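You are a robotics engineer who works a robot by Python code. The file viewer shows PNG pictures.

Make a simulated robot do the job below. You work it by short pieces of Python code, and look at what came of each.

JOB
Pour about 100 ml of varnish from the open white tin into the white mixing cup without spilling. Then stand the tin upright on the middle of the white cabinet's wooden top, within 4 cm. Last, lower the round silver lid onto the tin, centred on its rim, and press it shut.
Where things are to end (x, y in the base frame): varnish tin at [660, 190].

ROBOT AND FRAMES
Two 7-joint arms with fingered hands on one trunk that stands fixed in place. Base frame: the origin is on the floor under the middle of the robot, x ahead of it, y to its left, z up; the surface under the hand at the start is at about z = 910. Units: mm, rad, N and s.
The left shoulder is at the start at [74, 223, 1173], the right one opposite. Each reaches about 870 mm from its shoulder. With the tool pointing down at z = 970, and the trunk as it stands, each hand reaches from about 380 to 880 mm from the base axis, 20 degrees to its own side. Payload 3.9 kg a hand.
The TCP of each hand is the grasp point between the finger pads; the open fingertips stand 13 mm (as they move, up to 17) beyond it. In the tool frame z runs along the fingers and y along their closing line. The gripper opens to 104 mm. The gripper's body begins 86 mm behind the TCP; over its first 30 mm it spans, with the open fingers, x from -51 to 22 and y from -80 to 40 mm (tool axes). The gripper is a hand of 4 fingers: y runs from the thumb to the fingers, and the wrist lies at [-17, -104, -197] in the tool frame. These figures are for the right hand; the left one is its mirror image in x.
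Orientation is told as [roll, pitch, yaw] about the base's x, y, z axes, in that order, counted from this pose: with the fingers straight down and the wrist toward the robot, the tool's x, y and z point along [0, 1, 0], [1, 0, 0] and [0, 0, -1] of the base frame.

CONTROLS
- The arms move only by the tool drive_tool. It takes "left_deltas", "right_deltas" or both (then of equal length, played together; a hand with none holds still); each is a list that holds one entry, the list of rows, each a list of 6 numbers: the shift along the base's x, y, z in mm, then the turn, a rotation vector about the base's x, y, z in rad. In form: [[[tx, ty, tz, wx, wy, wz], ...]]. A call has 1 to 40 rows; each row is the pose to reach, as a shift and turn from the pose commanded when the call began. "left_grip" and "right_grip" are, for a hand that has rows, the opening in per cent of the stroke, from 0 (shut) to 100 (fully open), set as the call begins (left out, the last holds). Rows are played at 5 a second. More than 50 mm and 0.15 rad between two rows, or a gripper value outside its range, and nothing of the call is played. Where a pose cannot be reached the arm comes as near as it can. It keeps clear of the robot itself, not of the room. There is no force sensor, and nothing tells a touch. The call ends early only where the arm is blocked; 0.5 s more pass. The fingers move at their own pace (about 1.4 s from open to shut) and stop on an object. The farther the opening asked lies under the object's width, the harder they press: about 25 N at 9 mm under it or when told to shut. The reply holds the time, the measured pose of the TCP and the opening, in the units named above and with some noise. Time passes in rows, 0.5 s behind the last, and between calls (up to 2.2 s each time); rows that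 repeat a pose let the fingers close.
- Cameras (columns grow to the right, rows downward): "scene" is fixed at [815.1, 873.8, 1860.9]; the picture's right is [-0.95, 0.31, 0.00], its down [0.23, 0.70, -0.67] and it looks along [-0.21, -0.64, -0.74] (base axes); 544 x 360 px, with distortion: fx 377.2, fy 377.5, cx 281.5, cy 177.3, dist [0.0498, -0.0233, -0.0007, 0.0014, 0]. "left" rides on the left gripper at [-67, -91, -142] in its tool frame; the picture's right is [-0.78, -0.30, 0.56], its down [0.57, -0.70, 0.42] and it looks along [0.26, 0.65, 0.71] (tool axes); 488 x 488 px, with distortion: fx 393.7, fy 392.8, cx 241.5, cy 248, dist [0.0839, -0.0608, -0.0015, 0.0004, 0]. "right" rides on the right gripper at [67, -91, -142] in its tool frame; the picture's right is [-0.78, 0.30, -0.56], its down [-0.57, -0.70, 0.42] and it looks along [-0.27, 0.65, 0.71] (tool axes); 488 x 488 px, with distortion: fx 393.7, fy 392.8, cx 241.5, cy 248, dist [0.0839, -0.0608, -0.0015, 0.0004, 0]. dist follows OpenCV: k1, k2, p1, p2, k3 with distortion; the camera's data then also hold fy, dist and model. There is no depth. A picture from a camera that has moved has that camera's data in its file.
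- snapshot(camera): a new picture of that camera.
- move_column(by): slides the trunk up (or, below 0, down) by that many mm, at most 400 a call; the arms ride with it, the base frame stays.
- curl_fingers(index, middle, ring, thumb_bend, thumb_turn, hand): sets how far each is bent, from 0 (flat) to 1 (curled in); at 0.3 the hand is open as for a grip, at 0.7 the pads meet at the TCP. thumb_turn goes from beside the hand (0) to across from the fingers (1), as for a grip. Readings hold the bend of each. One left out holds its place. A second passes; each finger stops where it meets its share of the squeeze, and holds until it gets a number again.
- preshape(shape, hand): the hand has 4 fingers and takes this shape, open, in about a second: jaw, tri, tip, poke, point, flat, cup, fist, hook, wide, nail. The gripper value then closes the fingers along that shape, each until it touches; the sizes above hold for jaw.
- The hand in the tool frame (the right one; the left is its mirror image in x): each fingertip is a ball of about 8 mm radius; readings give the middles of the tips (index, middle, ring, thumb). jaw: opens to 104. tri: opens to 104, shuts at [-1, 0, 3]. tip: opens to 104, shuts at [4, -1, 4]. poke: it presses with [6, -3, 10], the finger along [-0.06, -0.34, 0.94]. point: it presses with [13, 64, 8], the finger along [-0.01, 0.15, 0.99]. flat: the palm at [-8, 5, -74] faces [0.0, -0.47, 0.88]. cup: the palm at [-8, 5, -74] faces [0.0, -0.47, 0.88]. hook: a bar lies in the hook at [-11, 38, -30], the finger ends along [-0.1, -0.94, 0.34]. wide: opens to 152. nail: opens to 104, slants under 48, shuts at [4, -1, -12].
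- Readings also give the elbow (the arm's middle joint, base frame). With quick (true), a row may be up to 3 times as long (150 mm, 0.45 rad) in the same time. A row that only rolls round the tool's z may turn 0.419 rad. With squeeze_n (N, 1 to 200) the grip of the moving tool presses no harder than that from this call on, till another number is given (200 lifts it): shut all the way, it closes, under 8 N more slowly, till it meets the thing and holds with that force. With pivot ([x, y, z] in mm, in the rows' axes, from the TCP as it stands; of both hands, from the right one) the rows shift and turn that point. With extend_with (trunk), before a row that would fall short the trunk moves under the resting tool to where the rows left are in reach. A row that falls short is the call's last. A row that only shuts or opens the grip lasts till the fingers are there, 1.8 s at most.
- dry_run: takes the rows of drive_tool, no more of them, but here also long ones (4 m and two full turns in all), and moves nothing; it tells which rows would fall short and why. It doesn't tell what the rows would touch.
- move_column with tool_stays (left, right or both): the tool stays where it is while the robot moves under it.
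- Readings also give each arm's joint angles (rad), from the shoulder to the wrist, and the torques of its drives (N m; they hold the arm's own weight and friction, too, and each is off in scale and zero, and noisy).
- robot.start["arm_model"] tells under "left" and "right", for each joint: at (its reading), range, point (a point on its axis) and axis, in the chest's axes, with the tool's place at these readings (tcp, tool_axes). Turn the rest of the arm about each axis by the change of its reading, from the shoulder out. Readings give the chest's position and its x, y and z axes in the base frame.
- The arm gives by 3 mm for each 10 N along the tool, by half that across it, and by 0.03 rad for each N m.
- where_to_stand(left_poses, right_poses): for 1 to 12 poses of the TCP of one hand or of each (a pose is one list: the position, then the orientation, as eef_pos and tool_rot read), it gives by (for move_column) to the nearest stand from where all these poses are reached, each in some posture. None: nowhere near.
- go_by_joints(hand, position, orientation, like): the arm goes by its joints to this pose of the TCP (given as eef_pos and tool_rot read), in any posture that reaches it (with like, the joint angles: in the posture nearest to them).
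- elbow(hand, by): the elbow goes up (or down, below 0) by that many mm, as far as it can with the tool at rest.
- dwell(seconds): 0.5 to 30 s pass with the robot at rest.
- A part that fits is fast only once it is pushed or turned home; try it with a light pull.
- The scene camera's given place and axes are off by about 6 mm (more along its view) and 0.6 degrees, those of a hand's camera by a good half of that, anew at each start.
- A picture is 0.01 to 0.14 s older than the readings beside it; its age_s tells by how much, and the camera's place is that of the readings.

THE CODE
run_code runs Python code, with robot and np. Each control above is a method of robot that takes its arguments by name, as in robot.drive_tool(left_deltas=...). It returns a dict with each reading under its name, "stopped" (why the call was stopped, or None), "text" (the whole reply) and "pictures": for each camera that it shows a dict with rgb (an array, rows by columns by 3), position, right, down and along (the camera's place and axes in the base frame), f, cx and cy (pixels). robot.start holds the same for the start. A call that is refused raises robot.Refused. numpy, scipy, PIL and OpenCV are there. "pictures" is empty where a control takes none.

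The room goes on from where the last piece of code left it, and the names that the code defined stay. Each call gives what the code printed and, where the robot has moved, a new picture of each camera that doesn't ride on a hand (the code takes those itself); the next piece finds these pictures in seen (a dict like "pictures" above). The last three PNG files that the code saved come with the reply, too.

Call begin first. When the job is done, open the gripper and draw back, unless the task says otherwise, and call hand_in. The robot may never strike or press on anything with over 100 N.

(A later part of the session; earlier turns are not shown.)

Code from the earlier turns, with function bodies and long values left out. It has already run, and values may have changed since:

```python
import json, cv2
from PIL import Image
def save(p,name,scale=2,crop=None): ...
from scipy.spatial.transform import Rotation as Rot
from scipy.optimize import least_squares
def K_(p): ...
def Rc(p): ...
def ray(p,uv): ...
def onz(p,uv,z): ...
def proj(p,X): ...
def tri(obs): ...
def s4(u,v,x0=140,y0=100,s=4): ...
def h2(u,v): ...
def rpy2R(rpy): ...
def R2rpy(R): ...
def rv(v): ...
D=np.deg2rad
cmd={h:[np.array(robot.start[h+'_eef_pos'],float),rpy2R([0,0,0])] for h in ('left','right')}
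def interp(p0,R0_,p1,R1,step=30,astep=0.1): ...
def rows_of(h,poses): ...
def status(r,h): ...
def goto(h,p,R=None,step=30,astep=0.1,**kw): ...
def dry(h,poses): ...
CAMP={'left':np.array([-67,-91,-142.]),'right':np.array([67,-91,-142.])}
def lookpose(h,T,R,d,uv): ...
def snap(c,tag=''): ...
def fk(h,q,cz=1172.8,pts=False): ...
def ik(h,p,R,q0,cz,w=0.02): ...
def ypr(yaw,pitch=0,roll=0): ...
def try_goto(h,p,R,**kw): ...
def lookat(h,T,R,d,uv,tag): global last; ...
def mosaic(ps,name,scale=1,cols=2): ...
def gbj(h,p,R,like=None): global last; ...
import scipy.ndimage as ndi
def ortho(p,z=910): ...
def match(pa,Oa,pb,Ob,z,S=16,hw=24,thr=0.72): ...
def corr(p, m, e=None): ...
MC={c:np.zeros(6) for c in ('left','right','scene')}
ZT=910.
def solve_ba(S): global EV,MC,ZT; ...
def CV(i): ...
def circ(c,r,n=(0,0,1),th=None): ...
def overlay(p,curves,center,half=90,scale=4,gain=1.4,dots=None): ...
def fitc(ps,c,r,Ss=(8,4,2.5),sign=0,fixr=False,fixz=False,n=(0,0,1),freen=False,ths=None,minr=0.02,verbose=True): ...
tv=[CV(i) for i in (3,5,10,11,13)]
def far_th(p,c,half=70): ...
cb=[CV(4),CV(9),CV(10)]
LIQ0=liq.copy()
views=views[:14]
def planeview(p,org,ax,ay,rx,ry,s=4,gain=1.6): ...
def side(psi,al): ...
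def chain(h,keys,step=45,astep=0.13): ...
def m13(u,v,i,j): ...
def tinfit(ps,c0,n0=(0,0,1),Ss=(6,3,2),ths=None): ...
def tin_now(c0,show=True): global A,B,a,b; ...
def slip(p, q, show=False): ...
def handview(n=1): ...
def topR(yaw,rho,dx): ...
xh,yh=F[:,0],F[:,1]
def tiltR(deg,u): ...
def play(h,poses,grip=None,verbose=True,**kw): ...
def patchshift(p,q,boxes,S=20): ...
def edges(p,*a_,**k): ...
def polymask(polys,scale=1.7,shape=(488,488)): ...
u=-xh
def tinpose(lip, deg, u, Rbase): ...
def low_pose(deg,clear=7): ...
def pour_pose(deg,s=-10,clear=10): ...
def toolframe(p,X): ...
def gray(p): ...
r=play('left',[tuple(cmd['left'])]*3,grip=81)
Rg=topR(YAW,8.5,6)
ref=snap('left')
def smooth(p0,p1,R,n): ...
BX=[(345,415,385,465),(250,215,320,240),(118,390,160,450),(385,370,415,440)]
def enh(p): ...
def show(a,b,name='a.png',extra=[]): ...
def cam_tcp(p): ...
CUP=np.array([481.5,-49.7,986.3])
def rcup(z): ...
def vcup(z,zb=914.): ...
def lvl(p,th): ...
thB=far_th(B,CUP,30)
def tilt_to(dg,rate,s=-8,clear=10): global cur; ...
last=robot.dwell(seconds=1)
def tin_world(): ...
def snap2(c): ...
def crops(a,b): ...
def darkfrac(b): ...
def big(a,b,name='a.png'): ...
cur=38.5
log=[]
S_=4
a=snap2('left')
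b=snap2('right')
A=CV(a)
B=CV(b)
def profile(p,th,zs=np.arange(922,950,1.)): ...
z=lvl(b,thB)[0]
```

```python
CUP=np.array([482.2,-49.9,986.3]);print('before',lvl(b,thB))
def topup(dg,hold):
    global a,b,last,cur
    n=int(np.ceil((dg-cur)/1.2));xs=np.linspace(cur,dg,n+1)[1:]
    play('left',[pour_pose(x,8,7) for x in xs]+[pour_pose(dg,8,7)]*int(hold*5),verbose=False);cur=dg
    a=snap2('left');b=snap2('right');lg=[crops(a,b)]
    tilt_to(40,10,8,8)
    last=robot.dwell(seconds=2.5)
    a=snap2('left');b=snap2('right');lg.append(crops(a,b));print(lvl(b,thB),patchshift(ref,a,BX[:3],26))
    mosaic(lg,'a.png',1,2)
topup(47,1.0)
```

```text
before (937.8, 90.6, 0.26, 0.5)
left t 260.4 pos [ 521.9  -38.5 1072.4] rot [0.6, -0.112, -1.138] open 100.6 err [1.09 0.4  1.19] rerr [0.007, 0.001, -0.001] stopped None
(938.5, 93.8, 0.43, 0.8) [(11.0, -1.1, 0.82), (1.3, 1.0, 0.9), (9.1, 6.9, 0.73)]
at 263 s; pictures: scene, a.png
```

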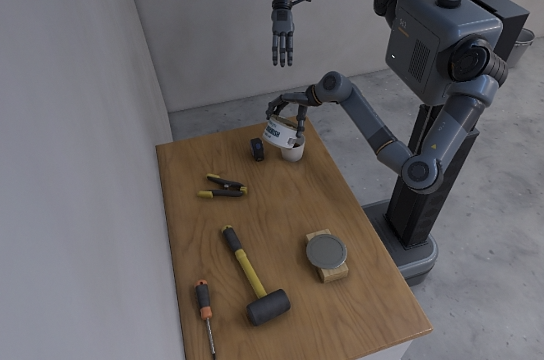

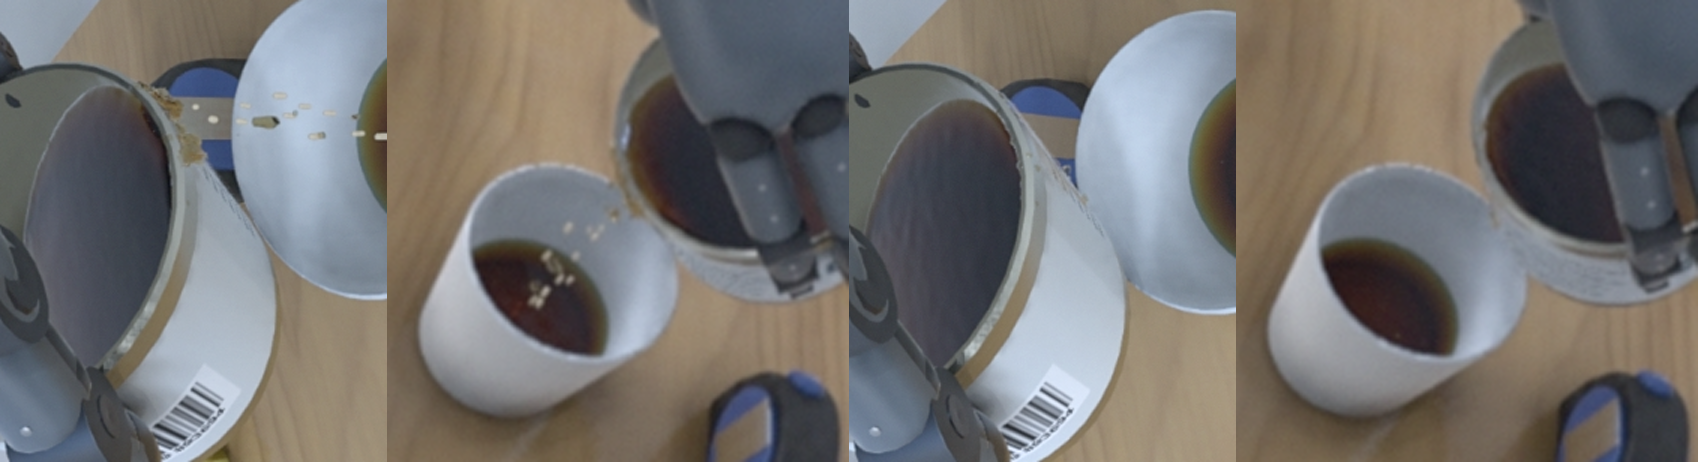

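```python
def measure():
    global a,b,A,B,CUP
    a=snap2('left');b=snap2('right');A=CV(a);B=CV(b);C0=CUP.copy()
    cB=fitc([B],C0,45.5,Ss=(3,2),sign='wood',fixr=True,fixz=True,ths=[far_th(B,C0,60)+0.9])
    cA=fitc([A],C0,45.5,Ss=(4,2),sign='wood',fixr=True,fixz=True,ths=[far_th(A,C0,60)+0.6])
    print('B',lvl(b,thB),patchshift(ref,a,BX[:3],26))
    profile(a,far_th(A,C0,15),np.arange(935,945,.5))
    mosaic([crops(a,b)],'a.png',1.8,1)
measure()
```

```text
circle [482.47 -49.71 986.3   45.5 ] tilt deg [0. 0.] n 60 mad 0.07
circle [480.88 -49.27 986.3   45.5 ] tilt deg [0. 0.] n 33 mad 0.15
B (939.6, 98.5, 0.25, 0.5) [(10.9, -1.0, 0.83), (1.2, 1.1, 0.9), (9.1, 7.0, 0.74)]
935.0 [61. 68. 72.]; 935.5 [60. 70. 73.]; 936.0 [60. 70. 75.]; 936.5 [59. 70. 75.]; 937.0 [57. 69. 75.]; 937.5 [58. 71. 77.]; 938.0 [66. 78. 85.]; 938.5 [ 80.  92. 101.]; 939.0 [ 96. 108. 119.]; 939.5 [103. 115. 127.]; 940.0 [104. 116. 130.]; 940.5 [104. 117. 131.]; 941.0 [105. 117. 132.]; 941.5 [106. 118. 133.]; 942.0 [106. 119. 134.]; 942.5 [107. 119. 135.]; 943.0 [107. 120. 135.]; 943.5 [108. 121. 136.]; 944.0 [109. 122. 138.]; 944.5 [110. 123. 139.];
at 266 s; pictures: a.png
```

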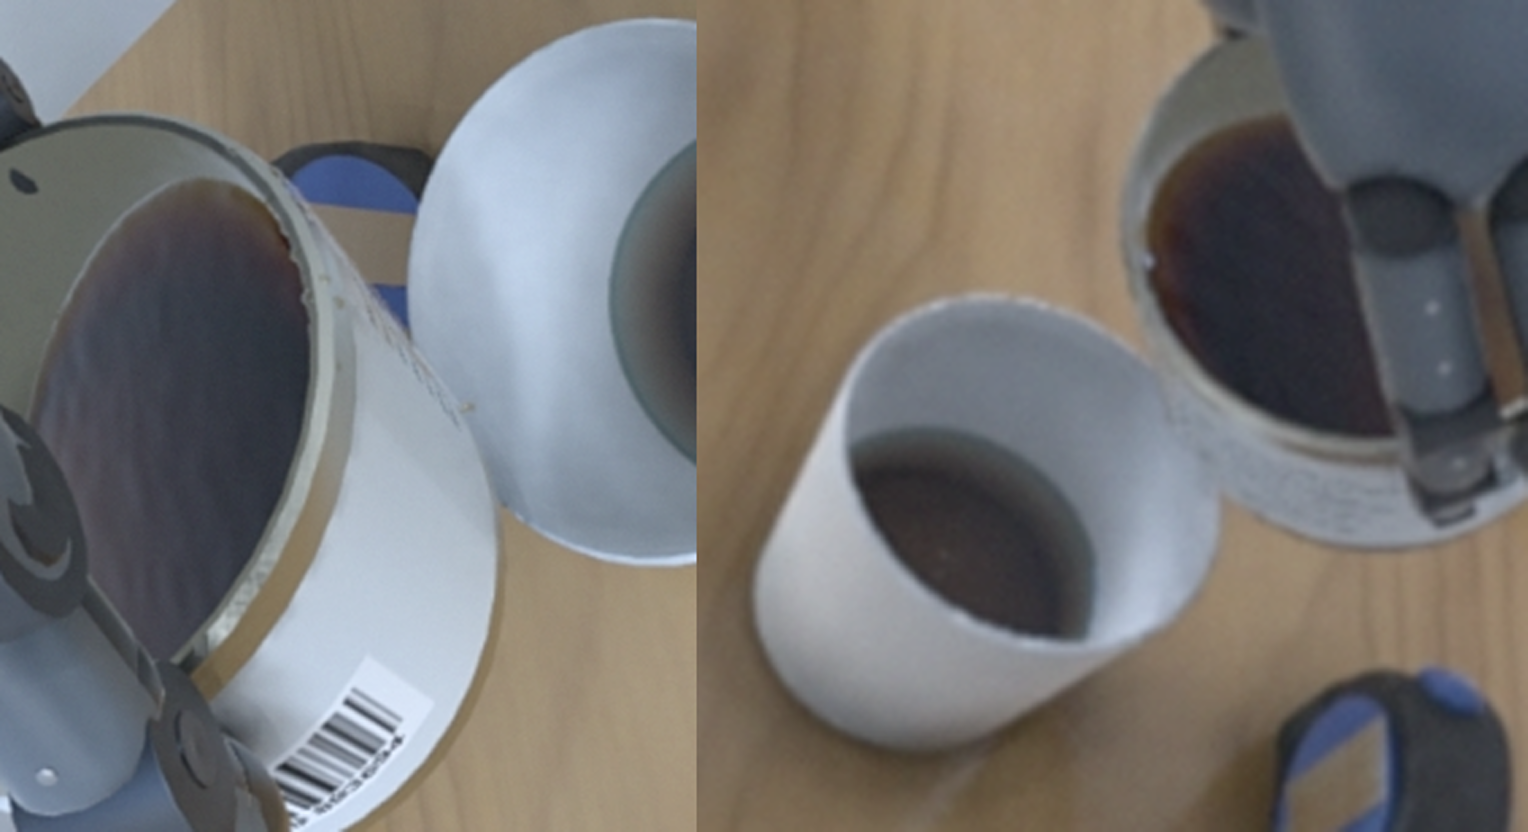

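```python
Aref=CV(ref);pt_r,Rt_r=cam_tcp(ref)
c0=np.array([470.79,176.07,986.])
# in the ref picture the tin stood upright at c0; points on it: rim bead and label wall
def wall_hit(P,uv,r):
    d=ray(P,uv);o=P['position'];oc=o[:2]-c0[:2];aa=(d[:,:2]**2).sum(1);bb=d[:,:2]@oc;cc=oc@oc-r*r
    t=(-bb-np.sqrt(np.maximum(bb*bb-aa*cc,0)))/aa;return o+d*t[:,None]
uu,vv=np.meshgrid(np.arange(338,385),np.arange(418,470));Xb=wall_hit(Aref,np.c_[uu.ravel(),vv.ravel()],51.5)
Xr=np.vstack([circ(c0,r,th=np.linspace(0,2*np.pi,400)) for r in np.arange(47,55.1,.7)])
Xe=np.vstack([circ(c0-[0,0,z],51.5,th=far_th(Aref,c0,60)+np.pi) for z in np.r_[np.arange(2,14,.7),np.arange(60,74,.7)]])
X=np.vstack([Xb,Xr,Xe]);uv0=proj(Aref,X)
hand=polymask([[(0,230),(220,225),(420,365),(430,390),(395,425),(350,455),(410,560),(455,670),(530,730),(590,830),(385,830),(330,755),(255,730),(245,665),(0,600)],[(500,330),(700,330),(700,560),(560,560)]])
ii=np.round(uv0).astype(int);ok=(ii[:,0]>5)&(ii[:,0]<480)&(ii[:,1]<480);ok[ok]&=ndi.binary_erosion(hand,iterations=5)[ii[ok,1],ii[ok,0]]
X=X[ok];uv0=uv0[ok]
def hp(p,s):
    g=np.log(cv2.cvtColor(p['rgb'],cv2.COLOR_RGB2GRAY).astype('f4')+10);return cv2.GaussianBlur(g,(0,0),s)-cv2.GaussianBlur(g,(0,0),4*s)
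def samp(g,uv): return ndi.map_coordinates(g,[uv[:,1],uv[:,0]],order=1,mode='nearest')
def inhand(p,x0):
    x=np.array(x0,float)
    def W(x): return (X-c0)@rv(x[3:]/50).T+c0+x[:3]
    for s in (3,1.8,1.0):
        g0=samp(hp(ref,s),uv0);g1=hp(p,s)
        r=least_squares(lambda x: samp(g1,proj(Aref,W(x)))-g0,x,loss='soft_l1',f_scale=0.04,diff_step=None,x_scale=1,jac='3-point');x=r.x
    return x,np.corrcoef(g0,samp(g1,proj(Aref,W(x))))[0,1]
ax=np.cross([0,0,1],u)
for ph in (0,-3,-6):
    x,cc=inhand(a,np.r_[0,0,0,ax*D(ph)*50]);w=x[3:]/50
    print(x[:3],'tilt toward u %.1f, toward fingers %.1f, yaw %.1f'%(np.rad2deg(w@ax),np.rad2deg(w@np.cross([0,0,1],yh)),np.rad2deg(w[2])),cc)
n=rv(w)@[0,0,1];cc_=c0+x[:3]
Aa=dict(Aref);Aa['rgb']=a['rgb']
mosaic([overlay(Aref,[circ(c0,52.9),circ(c0,49.5),circ(c0-[0,0,75],52)],c0-[0,0,20],180,2.5),overlay(Aa,[circ(cc_,52.9,n),circ(cc_,49.5,n),circ(cc_-75*n,52,n)],c0-[0,0,20],180,2.5)],'a.png')
```

```text
[-1.12  1.49 -2.05] tilt toward u -3.6, toward fingers -1.1, yaw 0.7 0.9013209620058398
[-1.12  1.49 -2.05] tilt toward u -3.6, toward fingers -1.1, yaw 0.7 0.9013209624765377
[-1.12  1.49 -2.05] tilt toward u -3.6, toward fingers -1.1, yaw 0.7 0.9013209609605437
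at 266 s; pictures: a.png
```

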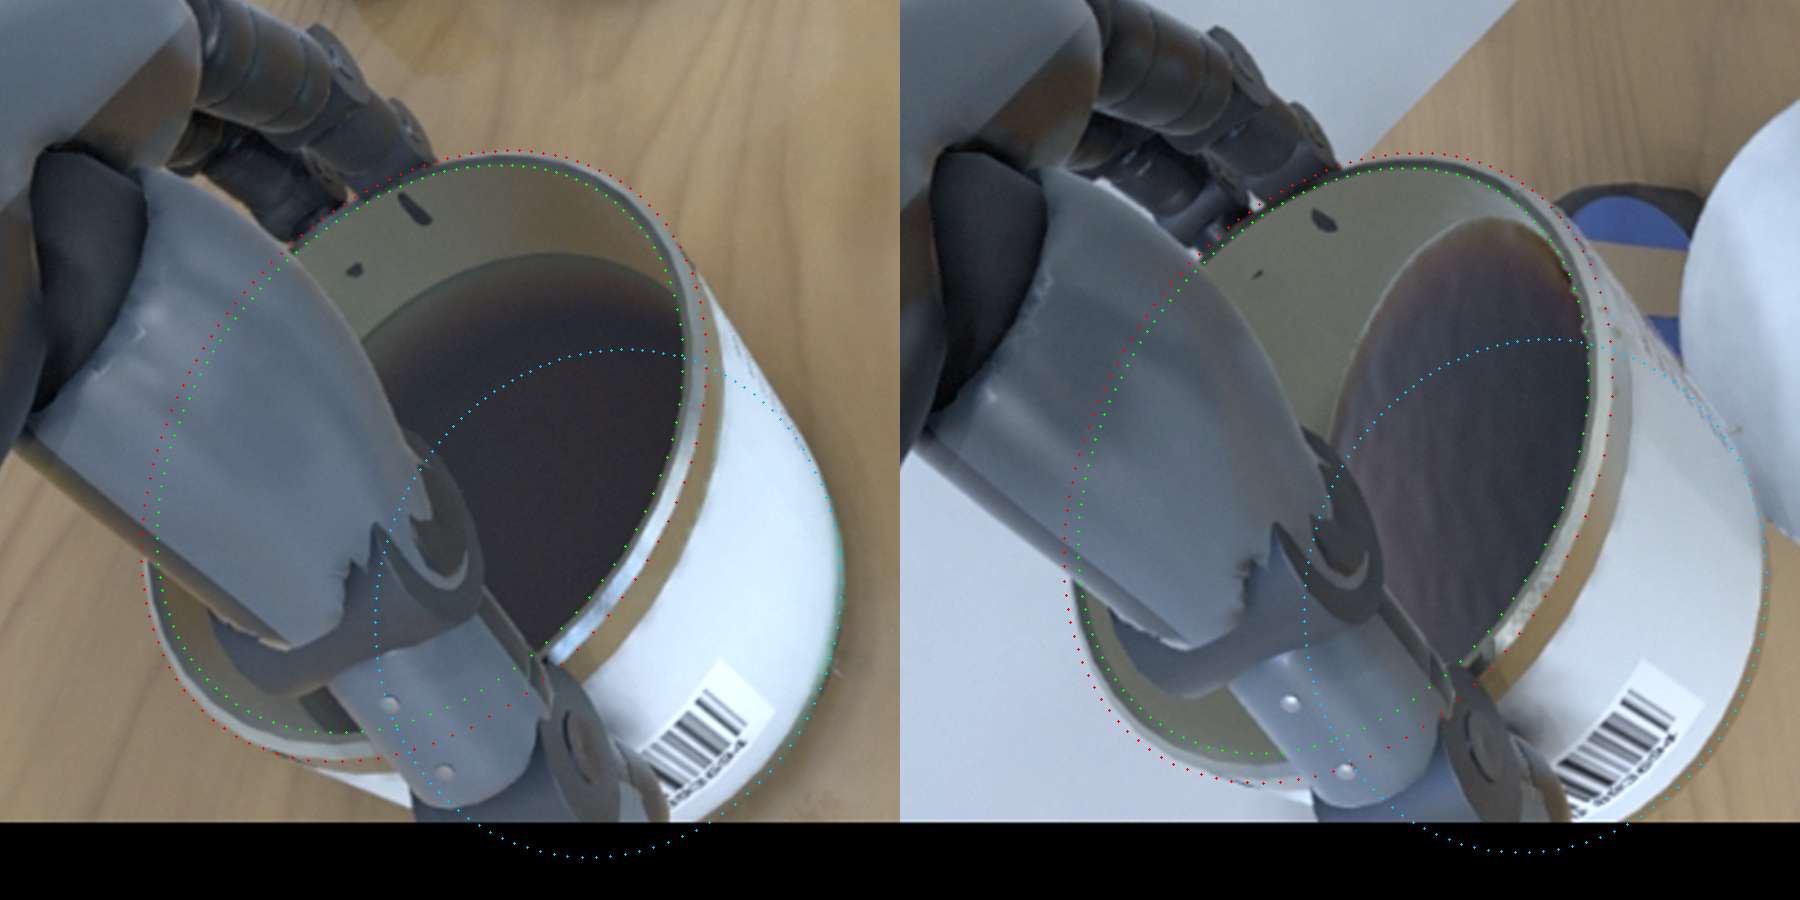

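```python
Rset=rv(-0.8*w)@Rg;C2=Rt_r.T@(cc_-pt_r);print(C2)
def mj(n): s=np.linspace(0,1,n+1)[1:];return s**3*(10-15*s+6*s*s)
def blend(A_,B_,ss):
    w_=Rot.from_matrix(B_[1]@A_[1].T).as_rotvec();return [(A_[0]+(B_[0]-A_[0])*k,rv(w_*k)@A_[1]) for k in ss]
p1=[pour_pose(40-22*k,8,8+8*k) for k in np.r_[np.linspace(0,1,13)[1:]]]
TG=np.array([660,190,986.])
Pdown=TG-Rset@C2
hi=(Pdown+[0,0,80],tiltR(6,u)@Rset)
p2=blend(p1[-1],hi,mj(15))
p3=blend(hi,(Pdown+[0,0,5],Rset),mj(8))+[(Pdown+[0,0,k],Rset) for k in (3,1.5,0,-1)]
path=p1+p2+p3;print(len(path),max(np.linalg.norm(path[i+1][0]-path[i][0]) for i in range(len(path)-1)))
t=robot.dry_run(left_deltas=[rows_of('left',path)])['text'];print(t)
assert 'every row' in t
play('left',path)
last=robot.dwell(seconds=1.5);status(last,'left')
a=snap('left');b=snap('right');print(patchshift(ref,a,BX[:3],26),last['left_fingertips'],last['left_joint angles'])
mosaic([a,b],'a.png',1.8)
```

```text
[  0.98 -10.23 -15.84]
39 32.15529864681538
every row is in reach
left fingertips at the last pose, as now bent (base frame): [[677.0, 134.0, 973.0], [697.0, 143.0, 972.0], [711.0, 162.0, 973.0], [629.0, 238.0, 965.0]]
left t 276.2 pos [665.2 177.5 973.8] rot [-0.055, -0.126, -1.06] open 100.3 err [ 0.79 -0.94  3.07] rerr [0.007, 0.003, -0.004] stopped None
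left t 277.7 pos [665.1 177.5 973.6] rot [-0.054, -0.124, -1.059] open 100.3 err [ 0.69 -0.94  2.87] rerr [0.009, 0.003, -0.003] stopped None
[(9.7, 2.0, 0.82), (5.0, 4.8, 0.55), (10.9, 9.2, 0.76)] [[-11.2, 44.1, 3.8], [11.7, 45.9, 3.9], [33.4, 35.6, 1.5], [-1.5, -69.5, -4.2]] [0.717, 0.709, -0.565, 1.295, 1.482, -1.075, -0.745]
at 278 s; pictures: scene, a.png
```

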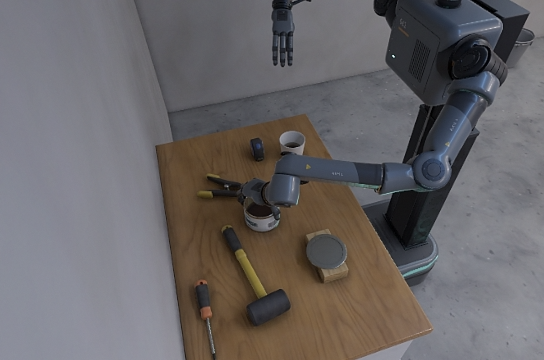

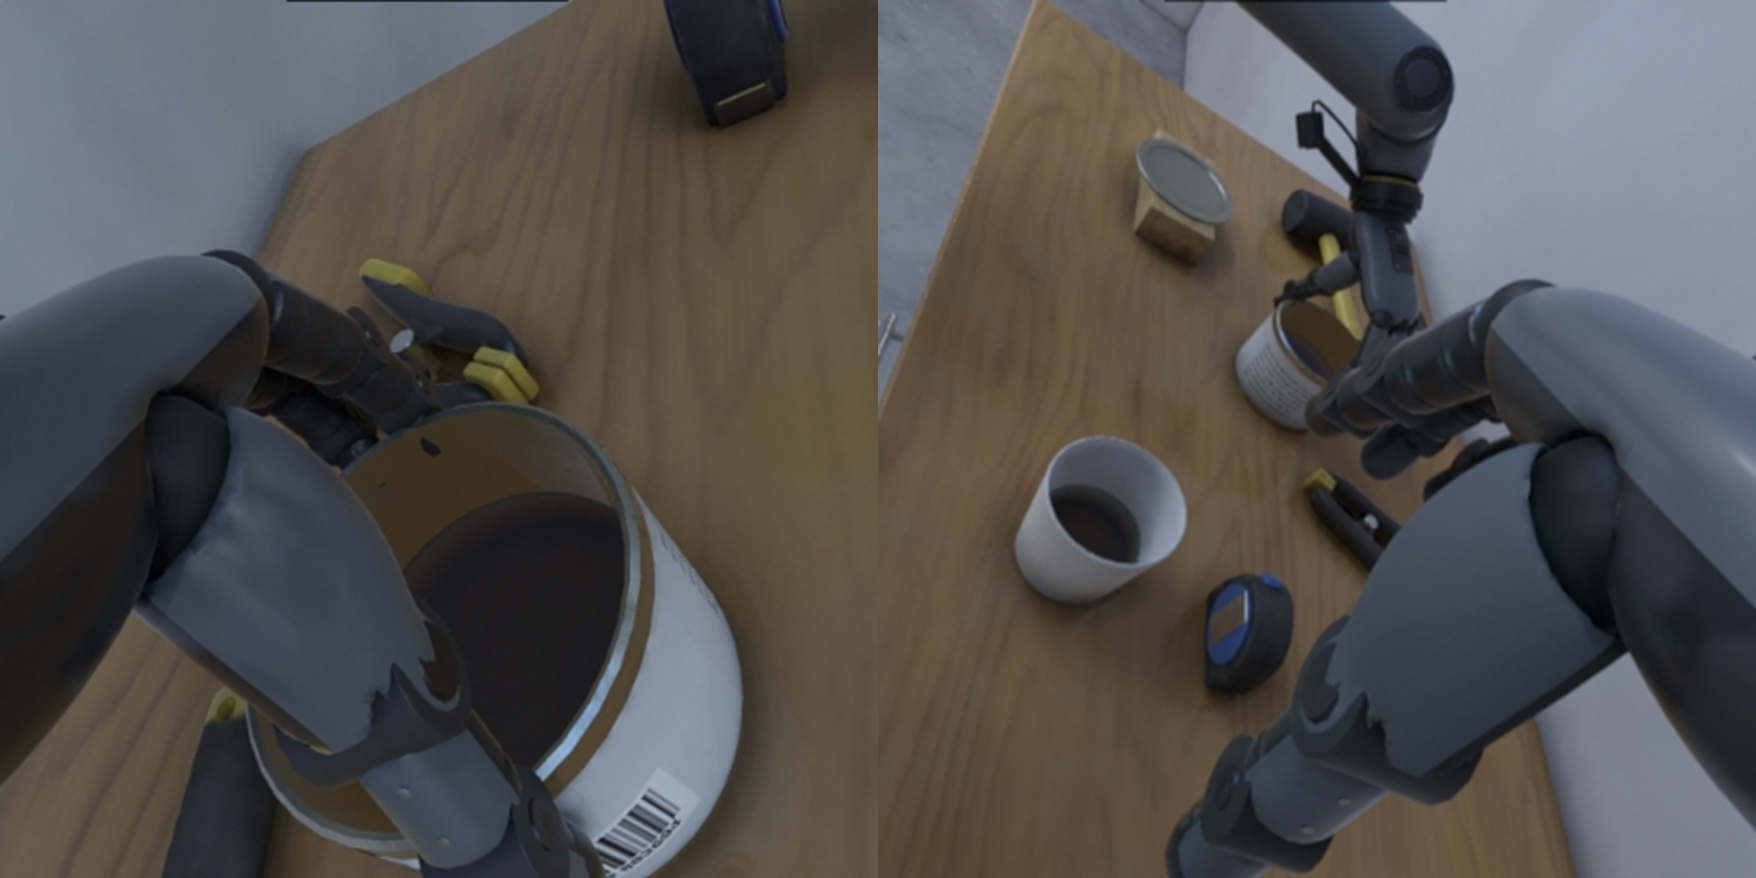

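```python
goto('left',cmd['left'][0]+[0,0,1.5],step=2)
last=robot.curl_fingers(index=0.25,middle=0.25,ring=0.25,hand='left');print(last['left_fingertips'])
goto('left',cmd['left'][0]-5*yh,step=2)
last=robot.preshape(shape='wide',hand='left')
goto('left',cmd['left'][0]+[0,0,110],step=15)
n0=len(views)
v=[lookat('left',[660,190,970],ypr(-50,5),320,(360,250),'tin2'),lookat('left',[660,190,970],ypr(-10,15),320,(360,250),'tin2')]
try_goto('left',[600,400,1130],ypr(-20))
v.append(lookat('right',[490,-45,950],ypr(70,10),360,(130,240),'cup2'))
v.append(lookat('right',[660,190,970],ypr(60,0),330,(130,230),'tin2'))
v.append(lookat('right',[660,190,970],ypr(95,10),330,(130,230),'tin2'))
mosaic(v,'a.png',1.3,3)
```

```text
left t 278.0 pos [665.  177.5 973.8] rot [-0.056, -0.124, -1.059] open 100.3 err [ 0.59 -0.94  1.57] rerr [0.008, 0.005, -0.003] stopped None
[[-13.3, 62.4, 0.3], [10.6, 68.0, 3.4], [34.7, 64.2, -1.2], [-1.5, -69.5, -4.2]]
left t 280.3 pos [662.6 183.2 972.2] rot [-0.052, -0.131, -1.059] open 120.4 err [ 0.69  0.43 -0.03] rerr [0.004, -0.002, -0.003] stopped None
left t 283.4 pos [ 662.   181.6 1082. ] rot [-0.052, -0.13, -1.06] open 151.4 err [ 0.09 -1.17 -0.23] rerr [0.005, -0.001, -0.004] stopped None
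left t 284.3 pos [ 659.3  277.2 1103.9] rot [0.001, 0.08, -0.877] open 151.4 err [-0.95 -0.82 -1.51] rerr [-0.005, -0.005, -0.004] stopped None
left t 286.4 pos [ 628.2  252.7 1114.2] rot [0.006, 0.258, -0.176] open 151.4 err [ 0.42 -0.63 -0.84] rerr [0.005, -0.005, -0.003] stopped None
left t 288.1 pos [ 599.1  401.1 1132.1] rot [-0.003, -0.001, -0.349] open 151.4 err [-0.9  1.1  2.1] rerr [-0.003, 0.0, 0.0] stopped None
right t 290.1 pos [ 514.2 -140.  1122.7] rot [-0.004, 0.173, 1.221] open 103.7 err [-0.36 -0.12 -0.65] rerr [0.0, -0.004, -0.0] stopped None
right t 292.6 pos [ 663.9   74.9 1096.8] rot [0.003, 0.004, 1.045] open 103.7 err [ 0.19  0.7  -1.35] rerr [-0.002, 0.005, -0.002] stopped None
NOT right [ 727.39  120.93 1113.3 ] right hand would fall short: row 4, 5, 6 (row 4: the arm is stretched; short by 13.0 mm and 0.105 rad; no clear posture reaches the last pose from here; with extend_with the robot looks for a place from which the rows are in reach)
at 293 s; pictures: scene, a.png
```

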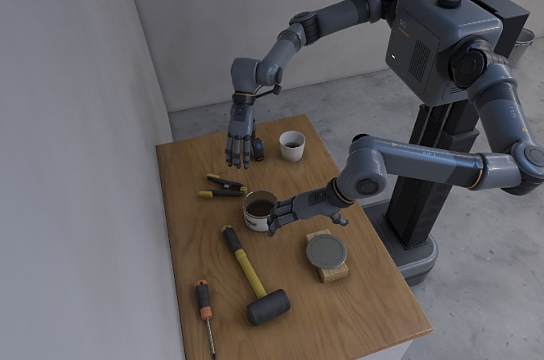

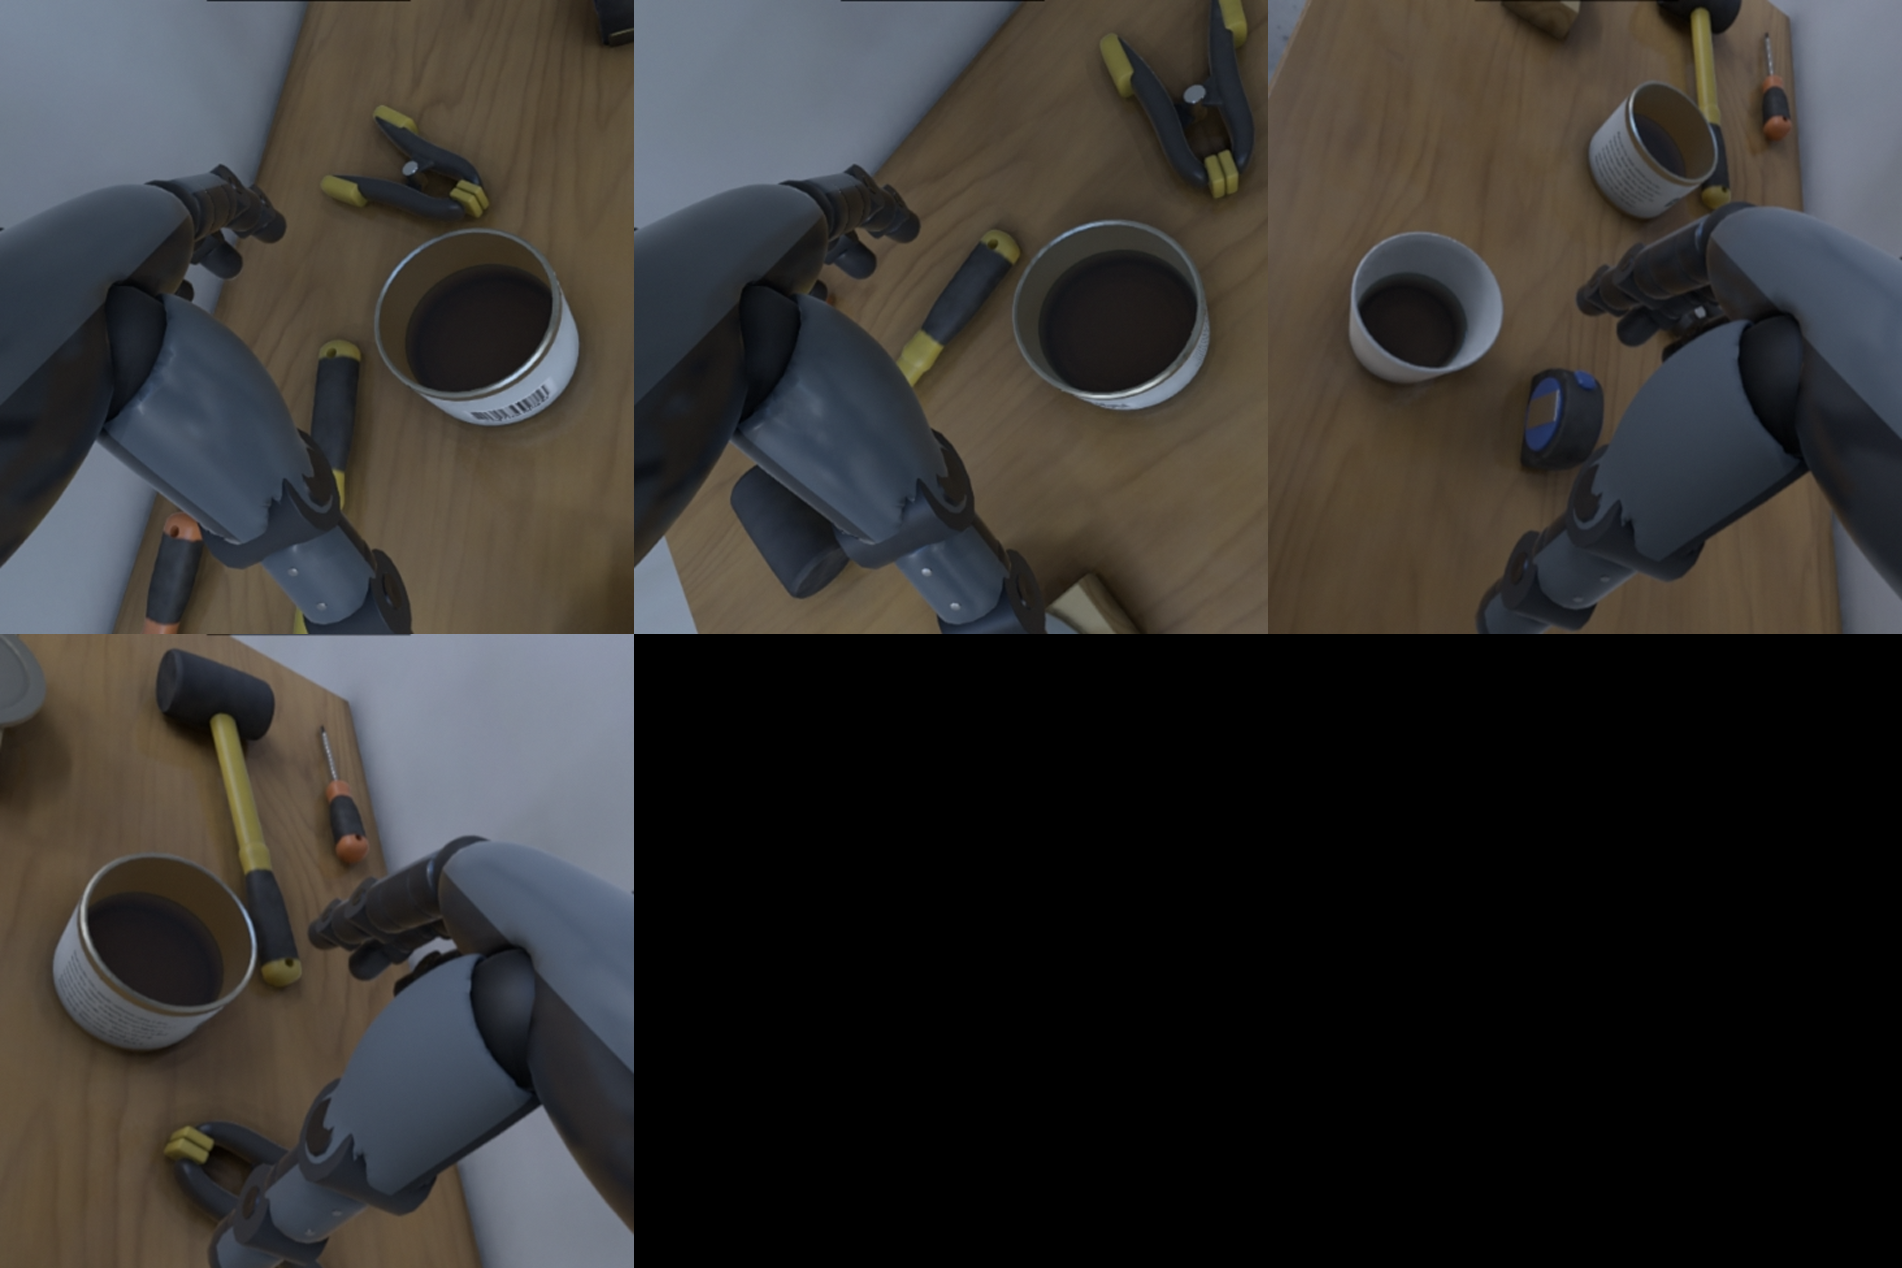

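```python
REFI=[0,1,3,4,5,6,7,8,9,10,11,12,13]
REFC=[CV(i) for i in REFI];REFO=[ortho(p,ZT) for p in REFC]
def refine(p,verbose=True):
    P0_=corr(p,MC[p['cam']]);O=ortho(P0_,ZT);uv=[];X=[];W=[]
    for rc,ro in zip(REFC,REFO):
        for ua,ub,w_ in match(rc,ro,P0_,O,ZT,6):
            X.append(onz(rc,ua,ZT));uv.append(ub);W.append(w_)
    if len(X)<8: print('few matches');return P0_
    X=np.array(X);W=np.array(W);d=ray(P0_,uv)@Rc(P0_).T;se=np.array([1,1,1,.002,.002,.002])
    def f(x):
        P=corr(p,MC[p['cam']],x*se);dd=d@Rc(P);Y=P['position']+dd*((ZT-P['position'][2])/dd[:,2])[:,None]
        r=np.einsum('nij,nj->ni',W,(Y-X)[:,:2]).ravel()/0.5;return np.r_[np.sign(r)*np.sqrt(np.log1p(r*r))*.6,x]
    s=least_squares(f,np.zeros(6))
    if verbose: print('refined',p['cam'],len(X),s.x[:3],s.x[3:]*2)
    return corr(p,MC[p['cam']],s.x*se)
V=[refine(p) for p in v if p is not None]
tvv=[V[0],V[1],V[3],V[2]]
l_=fitc(tvv,[660,190,943],49.45,Ss=(7,4,2),sign=1,ths=[far_th(p,[660,190],80) for p in tvv])
l2=fitc(tvv,l_[:3],49.45,Ss=(2,),sign=1,fixr=True,ths=[far_th(p,[660,190],80) for p in tvv])
r_=fitc(tvv,[l_[0],l_[1],986],49.5,Ss=(3,2),sign=1)
print('poured by tin level',np.pi*49.45**2*(LIQ0[2]-l2[2])/1000)
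lc=fitc([V[2]],[482,-49.8,939.5],36.6,Ss=(3,2),sign=1,fixr=True,fixz=True,ths=[far_th(V[2],CUP,100)])
cc2=fitc([V[2]],CUP,45.5,Ss=(3,2),sign='wood',fixr=True,fixz=True)
q=dict(V[2]);q.pop('cam');CUP=np.array([481.9,-49.8,986.3]);print(lvl(q,far_th(V[2],CUP,40)))
mosaic([overlay(p,[circ(r_[:3],49.5),circ(l2[:3],49.45)],r_[:3]-[0,0,20],100,3) for p in tvv[:3]],'a.png',1,3)
Image.fromarray(overlay(V[2],[],CUP-[-30,-30,70],130,4.5,1.7)).save('b.png')
```

```text
refined left 181 [-0.33  0.08 -0.5 ] [ 0.71  0.34 -1.58]
refined left 105 [-0.53  0.55 -0.35] [ 1.05  1.17 -0.58]
refined right 159 [ 0.7  -0.11 -0.67] [-0.07  0.26  0.58]
refined right 51 [-0.15  0.16  0.08] [-0.05  0.26 -0.59]
circle [662.47 187.35 944.62  49.23] tilt deg [0. 0.] n 229 mad 0.02
circle [662.43 187.4  944.29  49.45] tilt deg [0. 0.] n 231 mad 0.1
circle [662.41 187.36 985.82  49.48] tilt deg [0. 0.] n 461 mad 0.21
poured by tin level 92.67479416457302
circle [481.77 -49.89 939.5   36.6 ] tilt deg [0. 0.] n 60 mad 0.18
circle [481.91 -49.8  986.3   45.5 ] tilt deg [0. 0.] n 117 mad 0.13
(939.2, 96.9, 0.27, 0.3)
at 293 s; pictures: a.png, b.png
```

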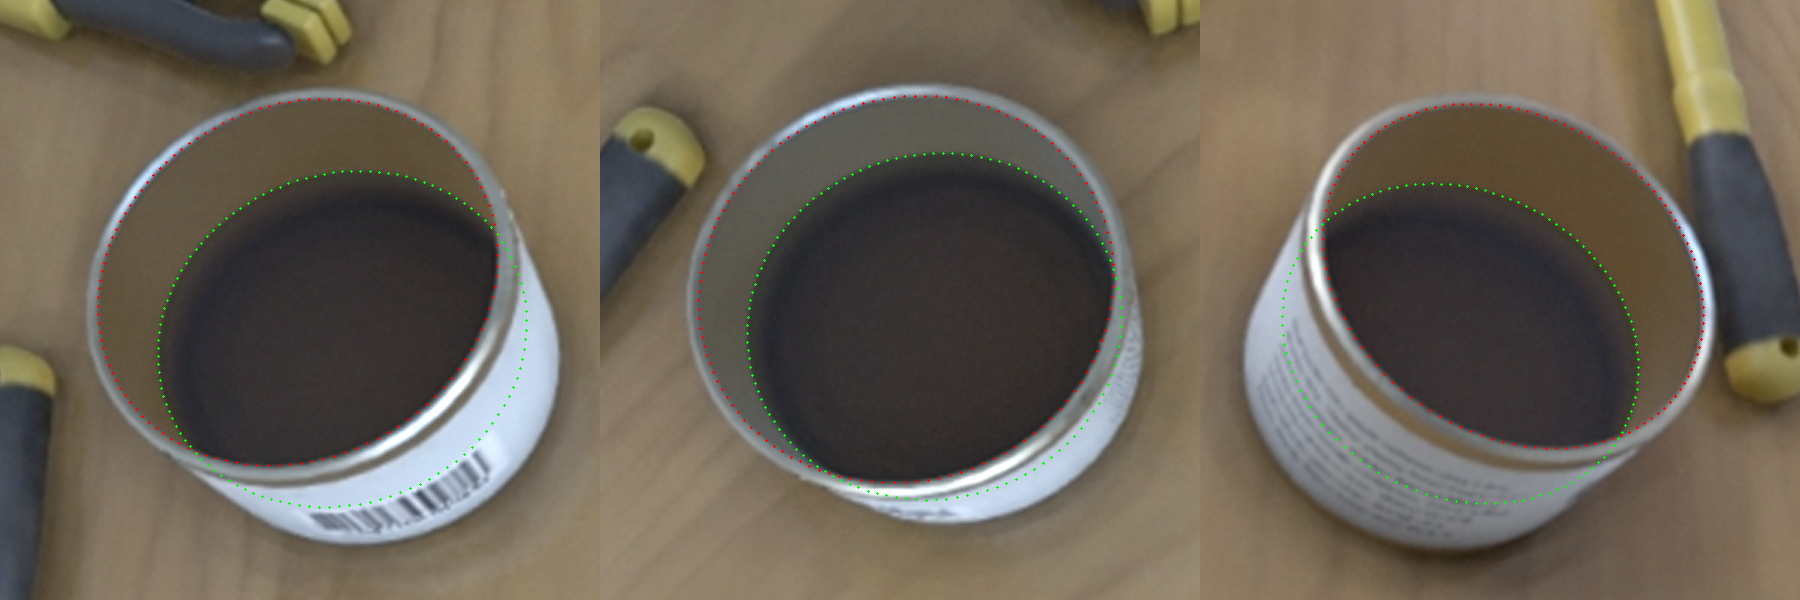

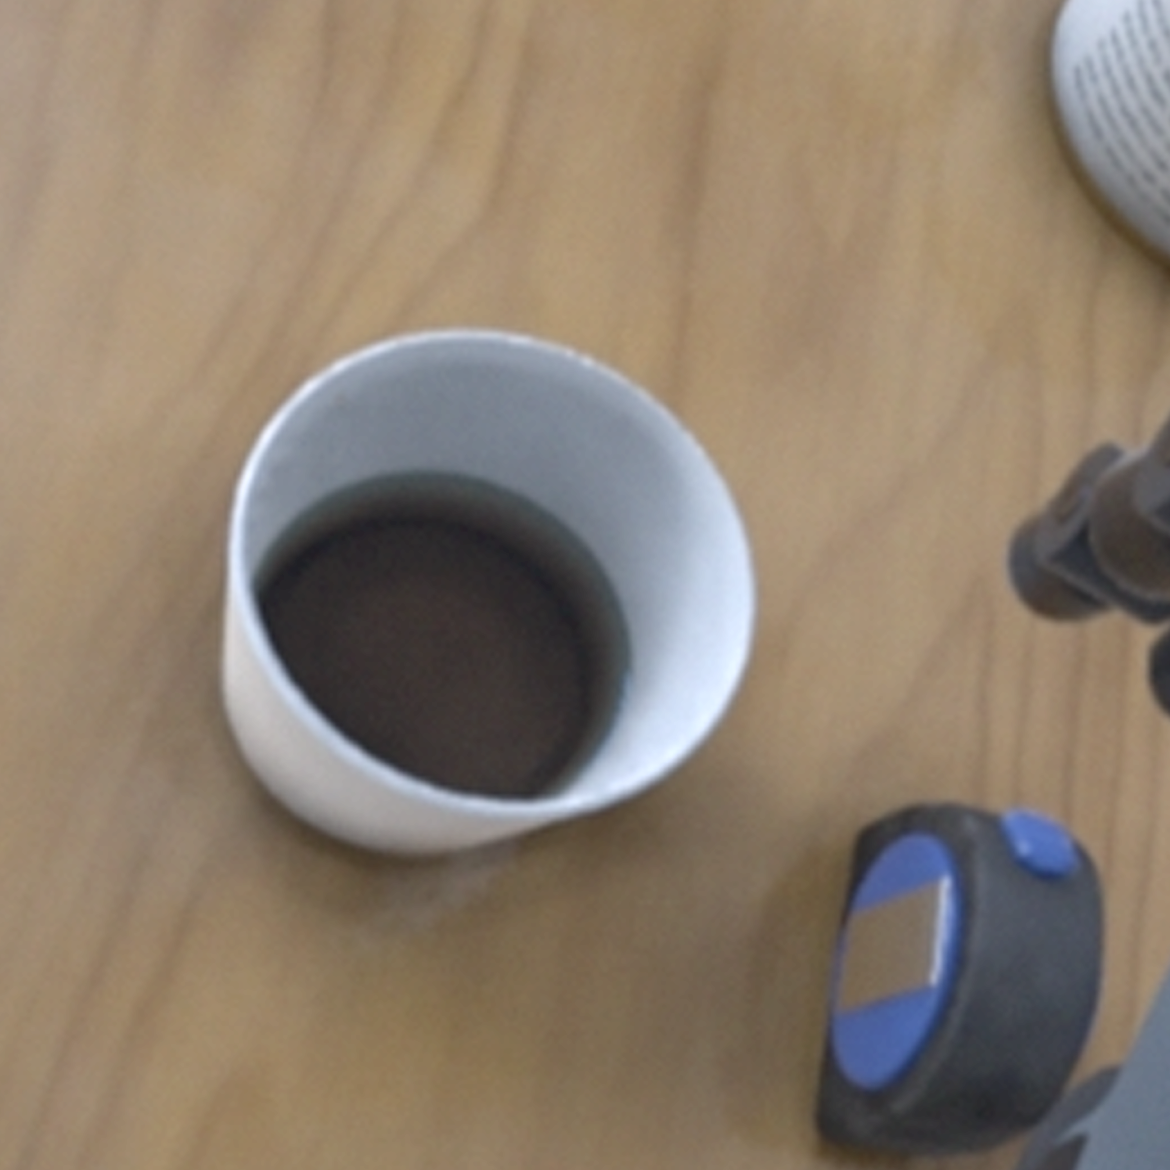

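```python
import matplotlib; matplotlib.use('Agg'); import matplotlib.pyplot as plt
def prof(P,c,rf,zs,half=50,rot=0):
    f=P['rgb'].astype('f4');out=[]
    for z in zs:
        uv=proj(P,circ([c[0],c[1],z],rf(z),th=far_th(P,c,half)+rot)).astype('f4')
        out.append(np.median(cv2.remap(f,uv[:,:1].copy(),uv[:,1:].copy(),cv2.INTER_CUBIC)[:,0],axis=0))
    return np.array(out)
fig,axs=plt.subplots(2,2,figsize=(15,10))
zs=np.arange(948,964,.2)
for P in tv: axs[0,0].plot(zs,prof(P,[469.6,203.1],lambda z:49.45,zs).mean(1))
zs=np.arange(936,952,.2)
for P in tvv: axs[0,1].plot(zs,prof(P,[662.42,187.38],lambda z:49.45,zs).mean(1))
zs=np.arange(906,924,.2)
for P in cb: axs[1,0].plot(zs,prof(P,CUP,rcup,zs).mean(1))
zs=np.arange(931,947,.2)
axs[1,1].plot(zs,prof(V[2],CUP,rcup,zs).mean(1))
for x_ in axs.ravel(): x_.grid()
plt.savefig('a.png',dpi=90)
# cup level circle with free radius from two views
r=[p for p in views if p['cam']=='right'][-3]
Bq=refine(r)
print(fitc([V[2],Bq],[481.9,-49.8,939.3],36.6,Ss=(2.5,2),sign=1,ths=[far_th(V[2],CUP,110),far_th(Bq,CUP,60)]))
```

```text
Traceback (most recent call last):
  File "code66", line 1, in <module>
    import matplotlib; matplotlib.use('Agg'); import matplotlib.pyplot as plt
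    ^^^^^^^^^^^^^^^^^
ModuleNotFoundError: No module named 'matplotlib'
at 293 s; pictures: none, as the robot has not moved
```

```python
def prof(P,c,rf,zs,half=50,rot=0):
    f=P['rgb'].astype('f4');out=[]
    for z in zs:
        uv=proj(P,circ([c[0],c[1],z],rf(z),th=far_th(P,c,half)+rot)).astype('f4')
        out.append(np.median(cv2.remap(f,uv[:,:1].copy(),uv[:,1:].copy(),cv2.INTER_CUBIC)[:,0],axis=0))
    return np.array(out)
def pr_(name,Ps,c,rf,zs):
    print(name);print('  z ',' '.join('%5.1f'%(z%100) for z in zs))
    for P in Ps: print('    ',' '.join('%5.1f'%x for x in prof(P,c,rf,zs).mean(1)))
pr_('tin before',tv,[469.6,203.1],lambda z:49.45,np.arange(951,961,.5))
pr_('tin after',tvv,[662.42,187.38],lambda z:49.45,np.arange(939,949,.5))
pr_('cup bottom',cb,CUP,rcup,np.arange(909,919,.5))
pr_('cup level',[V[2]],CUP,rcup,np.arange(934,944,.5))
r=[p for p in views[:n0] if p['cam']=='right'][-1]
Bq=refine(r)
print(fitc([V[2],Bq],[481.9,-49.8,939.3],36.6,Ss=(2.5,2),sign=1,ths=[far_th(V[2],CUP,110),far_th(Bq,CUP,60)]))
```

```text
tin before
  z   51.0  51.5  52.0  52.5  53.0  53.5  54.0  54.5  55.0  55.5  56.0  56.5  57.0  57.5  58.0  58.5  59.0  59.5  60.0  60.5
      36.5  36.8  37.0  37.0  37.0  36.7  36.2  35.7  36.0  37.8  40.9  45.1  49.6  53.6  55.7  56.5  57.2  57.0  56.7  56.6
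      35.1  35.4  35.8  36.1  36.3  36.5  36.5  36.8  37.5  39.5  42.8  46.8  51.0  54.5  56.8  57.9  58.4  58.3  58.2  58.1
      30.7  31.1  31.5  31.9  32.1  32.1  32.2  32.4  33.2  34.6  37.0  39.8  42.8  45.2  46.8  47.6  48.0  47.9  47.9  48.0
      30.6  31.0  31.5  31.8  32.0  31.9  31.8  31.8  32.6  34.3  36.8  40.0  43.0  45.6  47.2  47.9  48.3  48.3  48.2  48.2
      30.1  30.3  30.4  30.4  30.5  30.7  31.0  31.7  32.8  34.5  36.4  38.6  41.1  43.5  45.3  46.9  47.9  48.7  49.1  49.3
tin after
  z   39.0  39.5  40.0  40.5  41.0  41.5  42.0  42.5  43.0  43.5  44.0  44.5  45.0  45.5  46.0  46.5  47.0  47.5  48.0  48.5
      31.5  31.6  31.6  31.4  31.0  30.6  30.5  30.8  31.8  33.6  36.2  39.3  42.2  44.4  45.8  46.6  47.1  47.6  47.6  47.5
      30.3  30.2  30.1  30.0  30.0  30.2  30.7  31.6  33.0  35.2  37.8  40.5  43.4  45.7  47.6  49.3  50.4  50.8  51.0  51.3
      32.0  32.0  31.9  31.5  31.1  30.7  30.4  30.5  31.2  32.7  34.7  36.8  38.6  40.1  40.9  41.2  41.2  41.2  41.2  41.3
      35.1  35.3  35.3  35.1  34.8  34.1  33.3  32.5  32.3  32.6  33.6  35.0  36.4  37.4  38.1  38.6  38.8  38.9  38.8  38.8
cup bottom
  z    9.0   9.5  10.0  10.5  11.0  11.5  12.0  12.5  13.0  13.5  14.0  14.5  15.0  15.5  16.0  16.5  17.0  17.5  18.0  18.5
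      61.2  60.4  59.7  59.1  58.3  57.1  56.1  55.2  54.4  53.8  53.8  54.4  55.4  56.5  57.8  59.2  60.6  61.5  62.2  63.1
      41.4  40.4  39.3  37.7  36.3  34.9  33.6  32.3  30.9  29.9  29.8  30.5  32.1  34.4  36.8  38.8  40.6  41.9  43.0  43.9
      32.3  31.3  30.2  28.9  27.7  26.4  25.2  24.3  23.5  23.2  23.4  24.4  26.0  27.8  29.9  31.9  33.7  35.4  36.9  38.1
cup level
  z   34.0  34.5  35.0  35.5  36.0  36.5  37.0  37.5  38.0  38.5  39.0  39.5  40.0  40.5  41.0  41.5  42.0  42.5  43.0  43.5
      34.9  35.5  36.0  36.3  36.5  36.9  37.6  38.7  40.5  43.2  46.3  49.9  53.8  57.3  60.5  62.8  63.9  64.8  65.1  65.4
refined right 256 [ 0.3  -0.89  0.57] [1.25 0.52 0.14]
circle [481.85 -49.15 939.12  36.13] tilt deg [0. 0.] n 120 mad 0.05
[481.85 -49.15 939.12  36.13   0.     0.  ]
at 293 s; pictures: none, as the robot has not moved
```

```python
TIN=np.array([662.42,187.38,986.]);LID=np.array([529.4,379.8,952.])
def lookat2(h,T,R,d,uv,tag,zmin=1010):
    global last
    p=lookpose(h,T,R,d,uv);print(p,p+R@CAMP[h])
    assert p[2]>zmin and p[0]<790,p
    if try_goto(h,p,R):
        last=robot.dwell(seconds=0.5); return snap(h,tag)
try_goto('right',[600,-20,1130],ypr(60,-10))
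w1=lookat2('right',LID,ypr(80,-25),480,(200,150),'lidlow')
w2=lookat2('left',LID,ypr(-5,-10),290,(350,200),'lidlow')
W_=[refine(p) for p in (w1,w2) if p is not None]
mosaic([overlay(p,[],LID,h,450/h,1.5) for p,h in zip(W_,(65,110))],'a.png')
```

```text
right t 294.2 pos [ 599.   -21.1 1130.4] rot [-0.004, -0.18, 1.05] open 103.7 err [-1.  -1.1  0.4] rerr [0.003, -0.006, 0.002] stopped None
[521.38  55.55 986.24] [ 430.65  -73.14 1076.48]
Traceback (most recent call last):
  File "code68", line 9, in <module>
    w1=lookat2('right',LID,ypr(80,-25),480,(200,150),'lidlow')
  File "code68", line 5, in lookat2
    assert p[2]>zmin and p[0]<790,p
           ^^^^^^^^^^^^^^^^^^^^^^
AssertionError: [521.38  55.55 986.24]
at 294 s; pictures: scene
```

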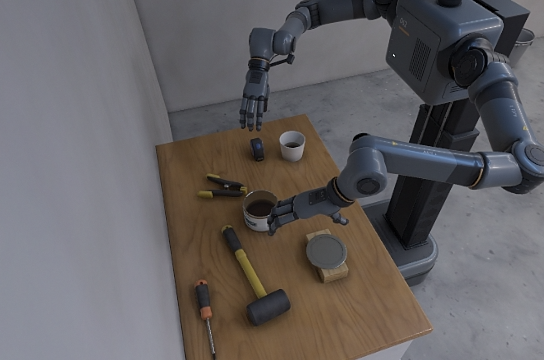

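```python
R=ypr(85,-25);p=lookpose('right',LID,R,340,(190,150));print(p,p+R@CAMP['right'],[p+R@f for f in last['right_fingertips']])
w1=None
if try_goto('right',p+[0,0,120],R) and try_goto('right',p+[0,0,8],R):
    last=robot.dwell(seconds=0.5);w1=snap('right','lidlow')
w2=lookat2('left',LID,ypr(-5,-10),290,(350,200),'lidlow',1000)
W_=[refine(p) for p in (w1,w2) if p is not None]
mosaic([overlay(p,[],LID,h,450/h,1.5) for p,h in zip(W_,(90,110))],'a.png')
```

```text
[573.42 190.81 954.92] [ 494.25   54.71 1045.16] [array([566.65, 245.41, 977.03]), array([588.6 , 246.23, 977.09]), array([612.4 , 241.76, 980.29]), array([568.83, 137.28, 928.88])]
right t 295.9 pos [ 571.   191.6 1074.7] rot [0.003, -0.438, 1.482] open 103.7 err [-2.42  0.79 -0.22] rerr [0.002, 0.003, -0.0] stopped None
right t 297.0 pos [573.2 190.1 958.8] rot [0.003, -0.438, 1.482] open 103.7 err [-0.22 -0.71 -4.12] rerr [0.002, 0.003, -0.0] stopped None
[ 432.98  460.98 1019.81] [ 313.3   404.19 1143.85]
left t 299.3 pos [ 434.5  461.6 1019.2] rot [0.006, -0.18, -0.089] open 151.4 err [ 1.52  0.62 -0.61] rerr [0.005, -0.006, -0.001] stopped None
refined right 39 [-0.27  0.05 -0.14] [ 0.52  0.21 -0.22]
refined left 71 [-0.54 -0.33 -0.12] [-0.33  0.2  -0.97]
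at 300 s; pictures: scene, a.png
```

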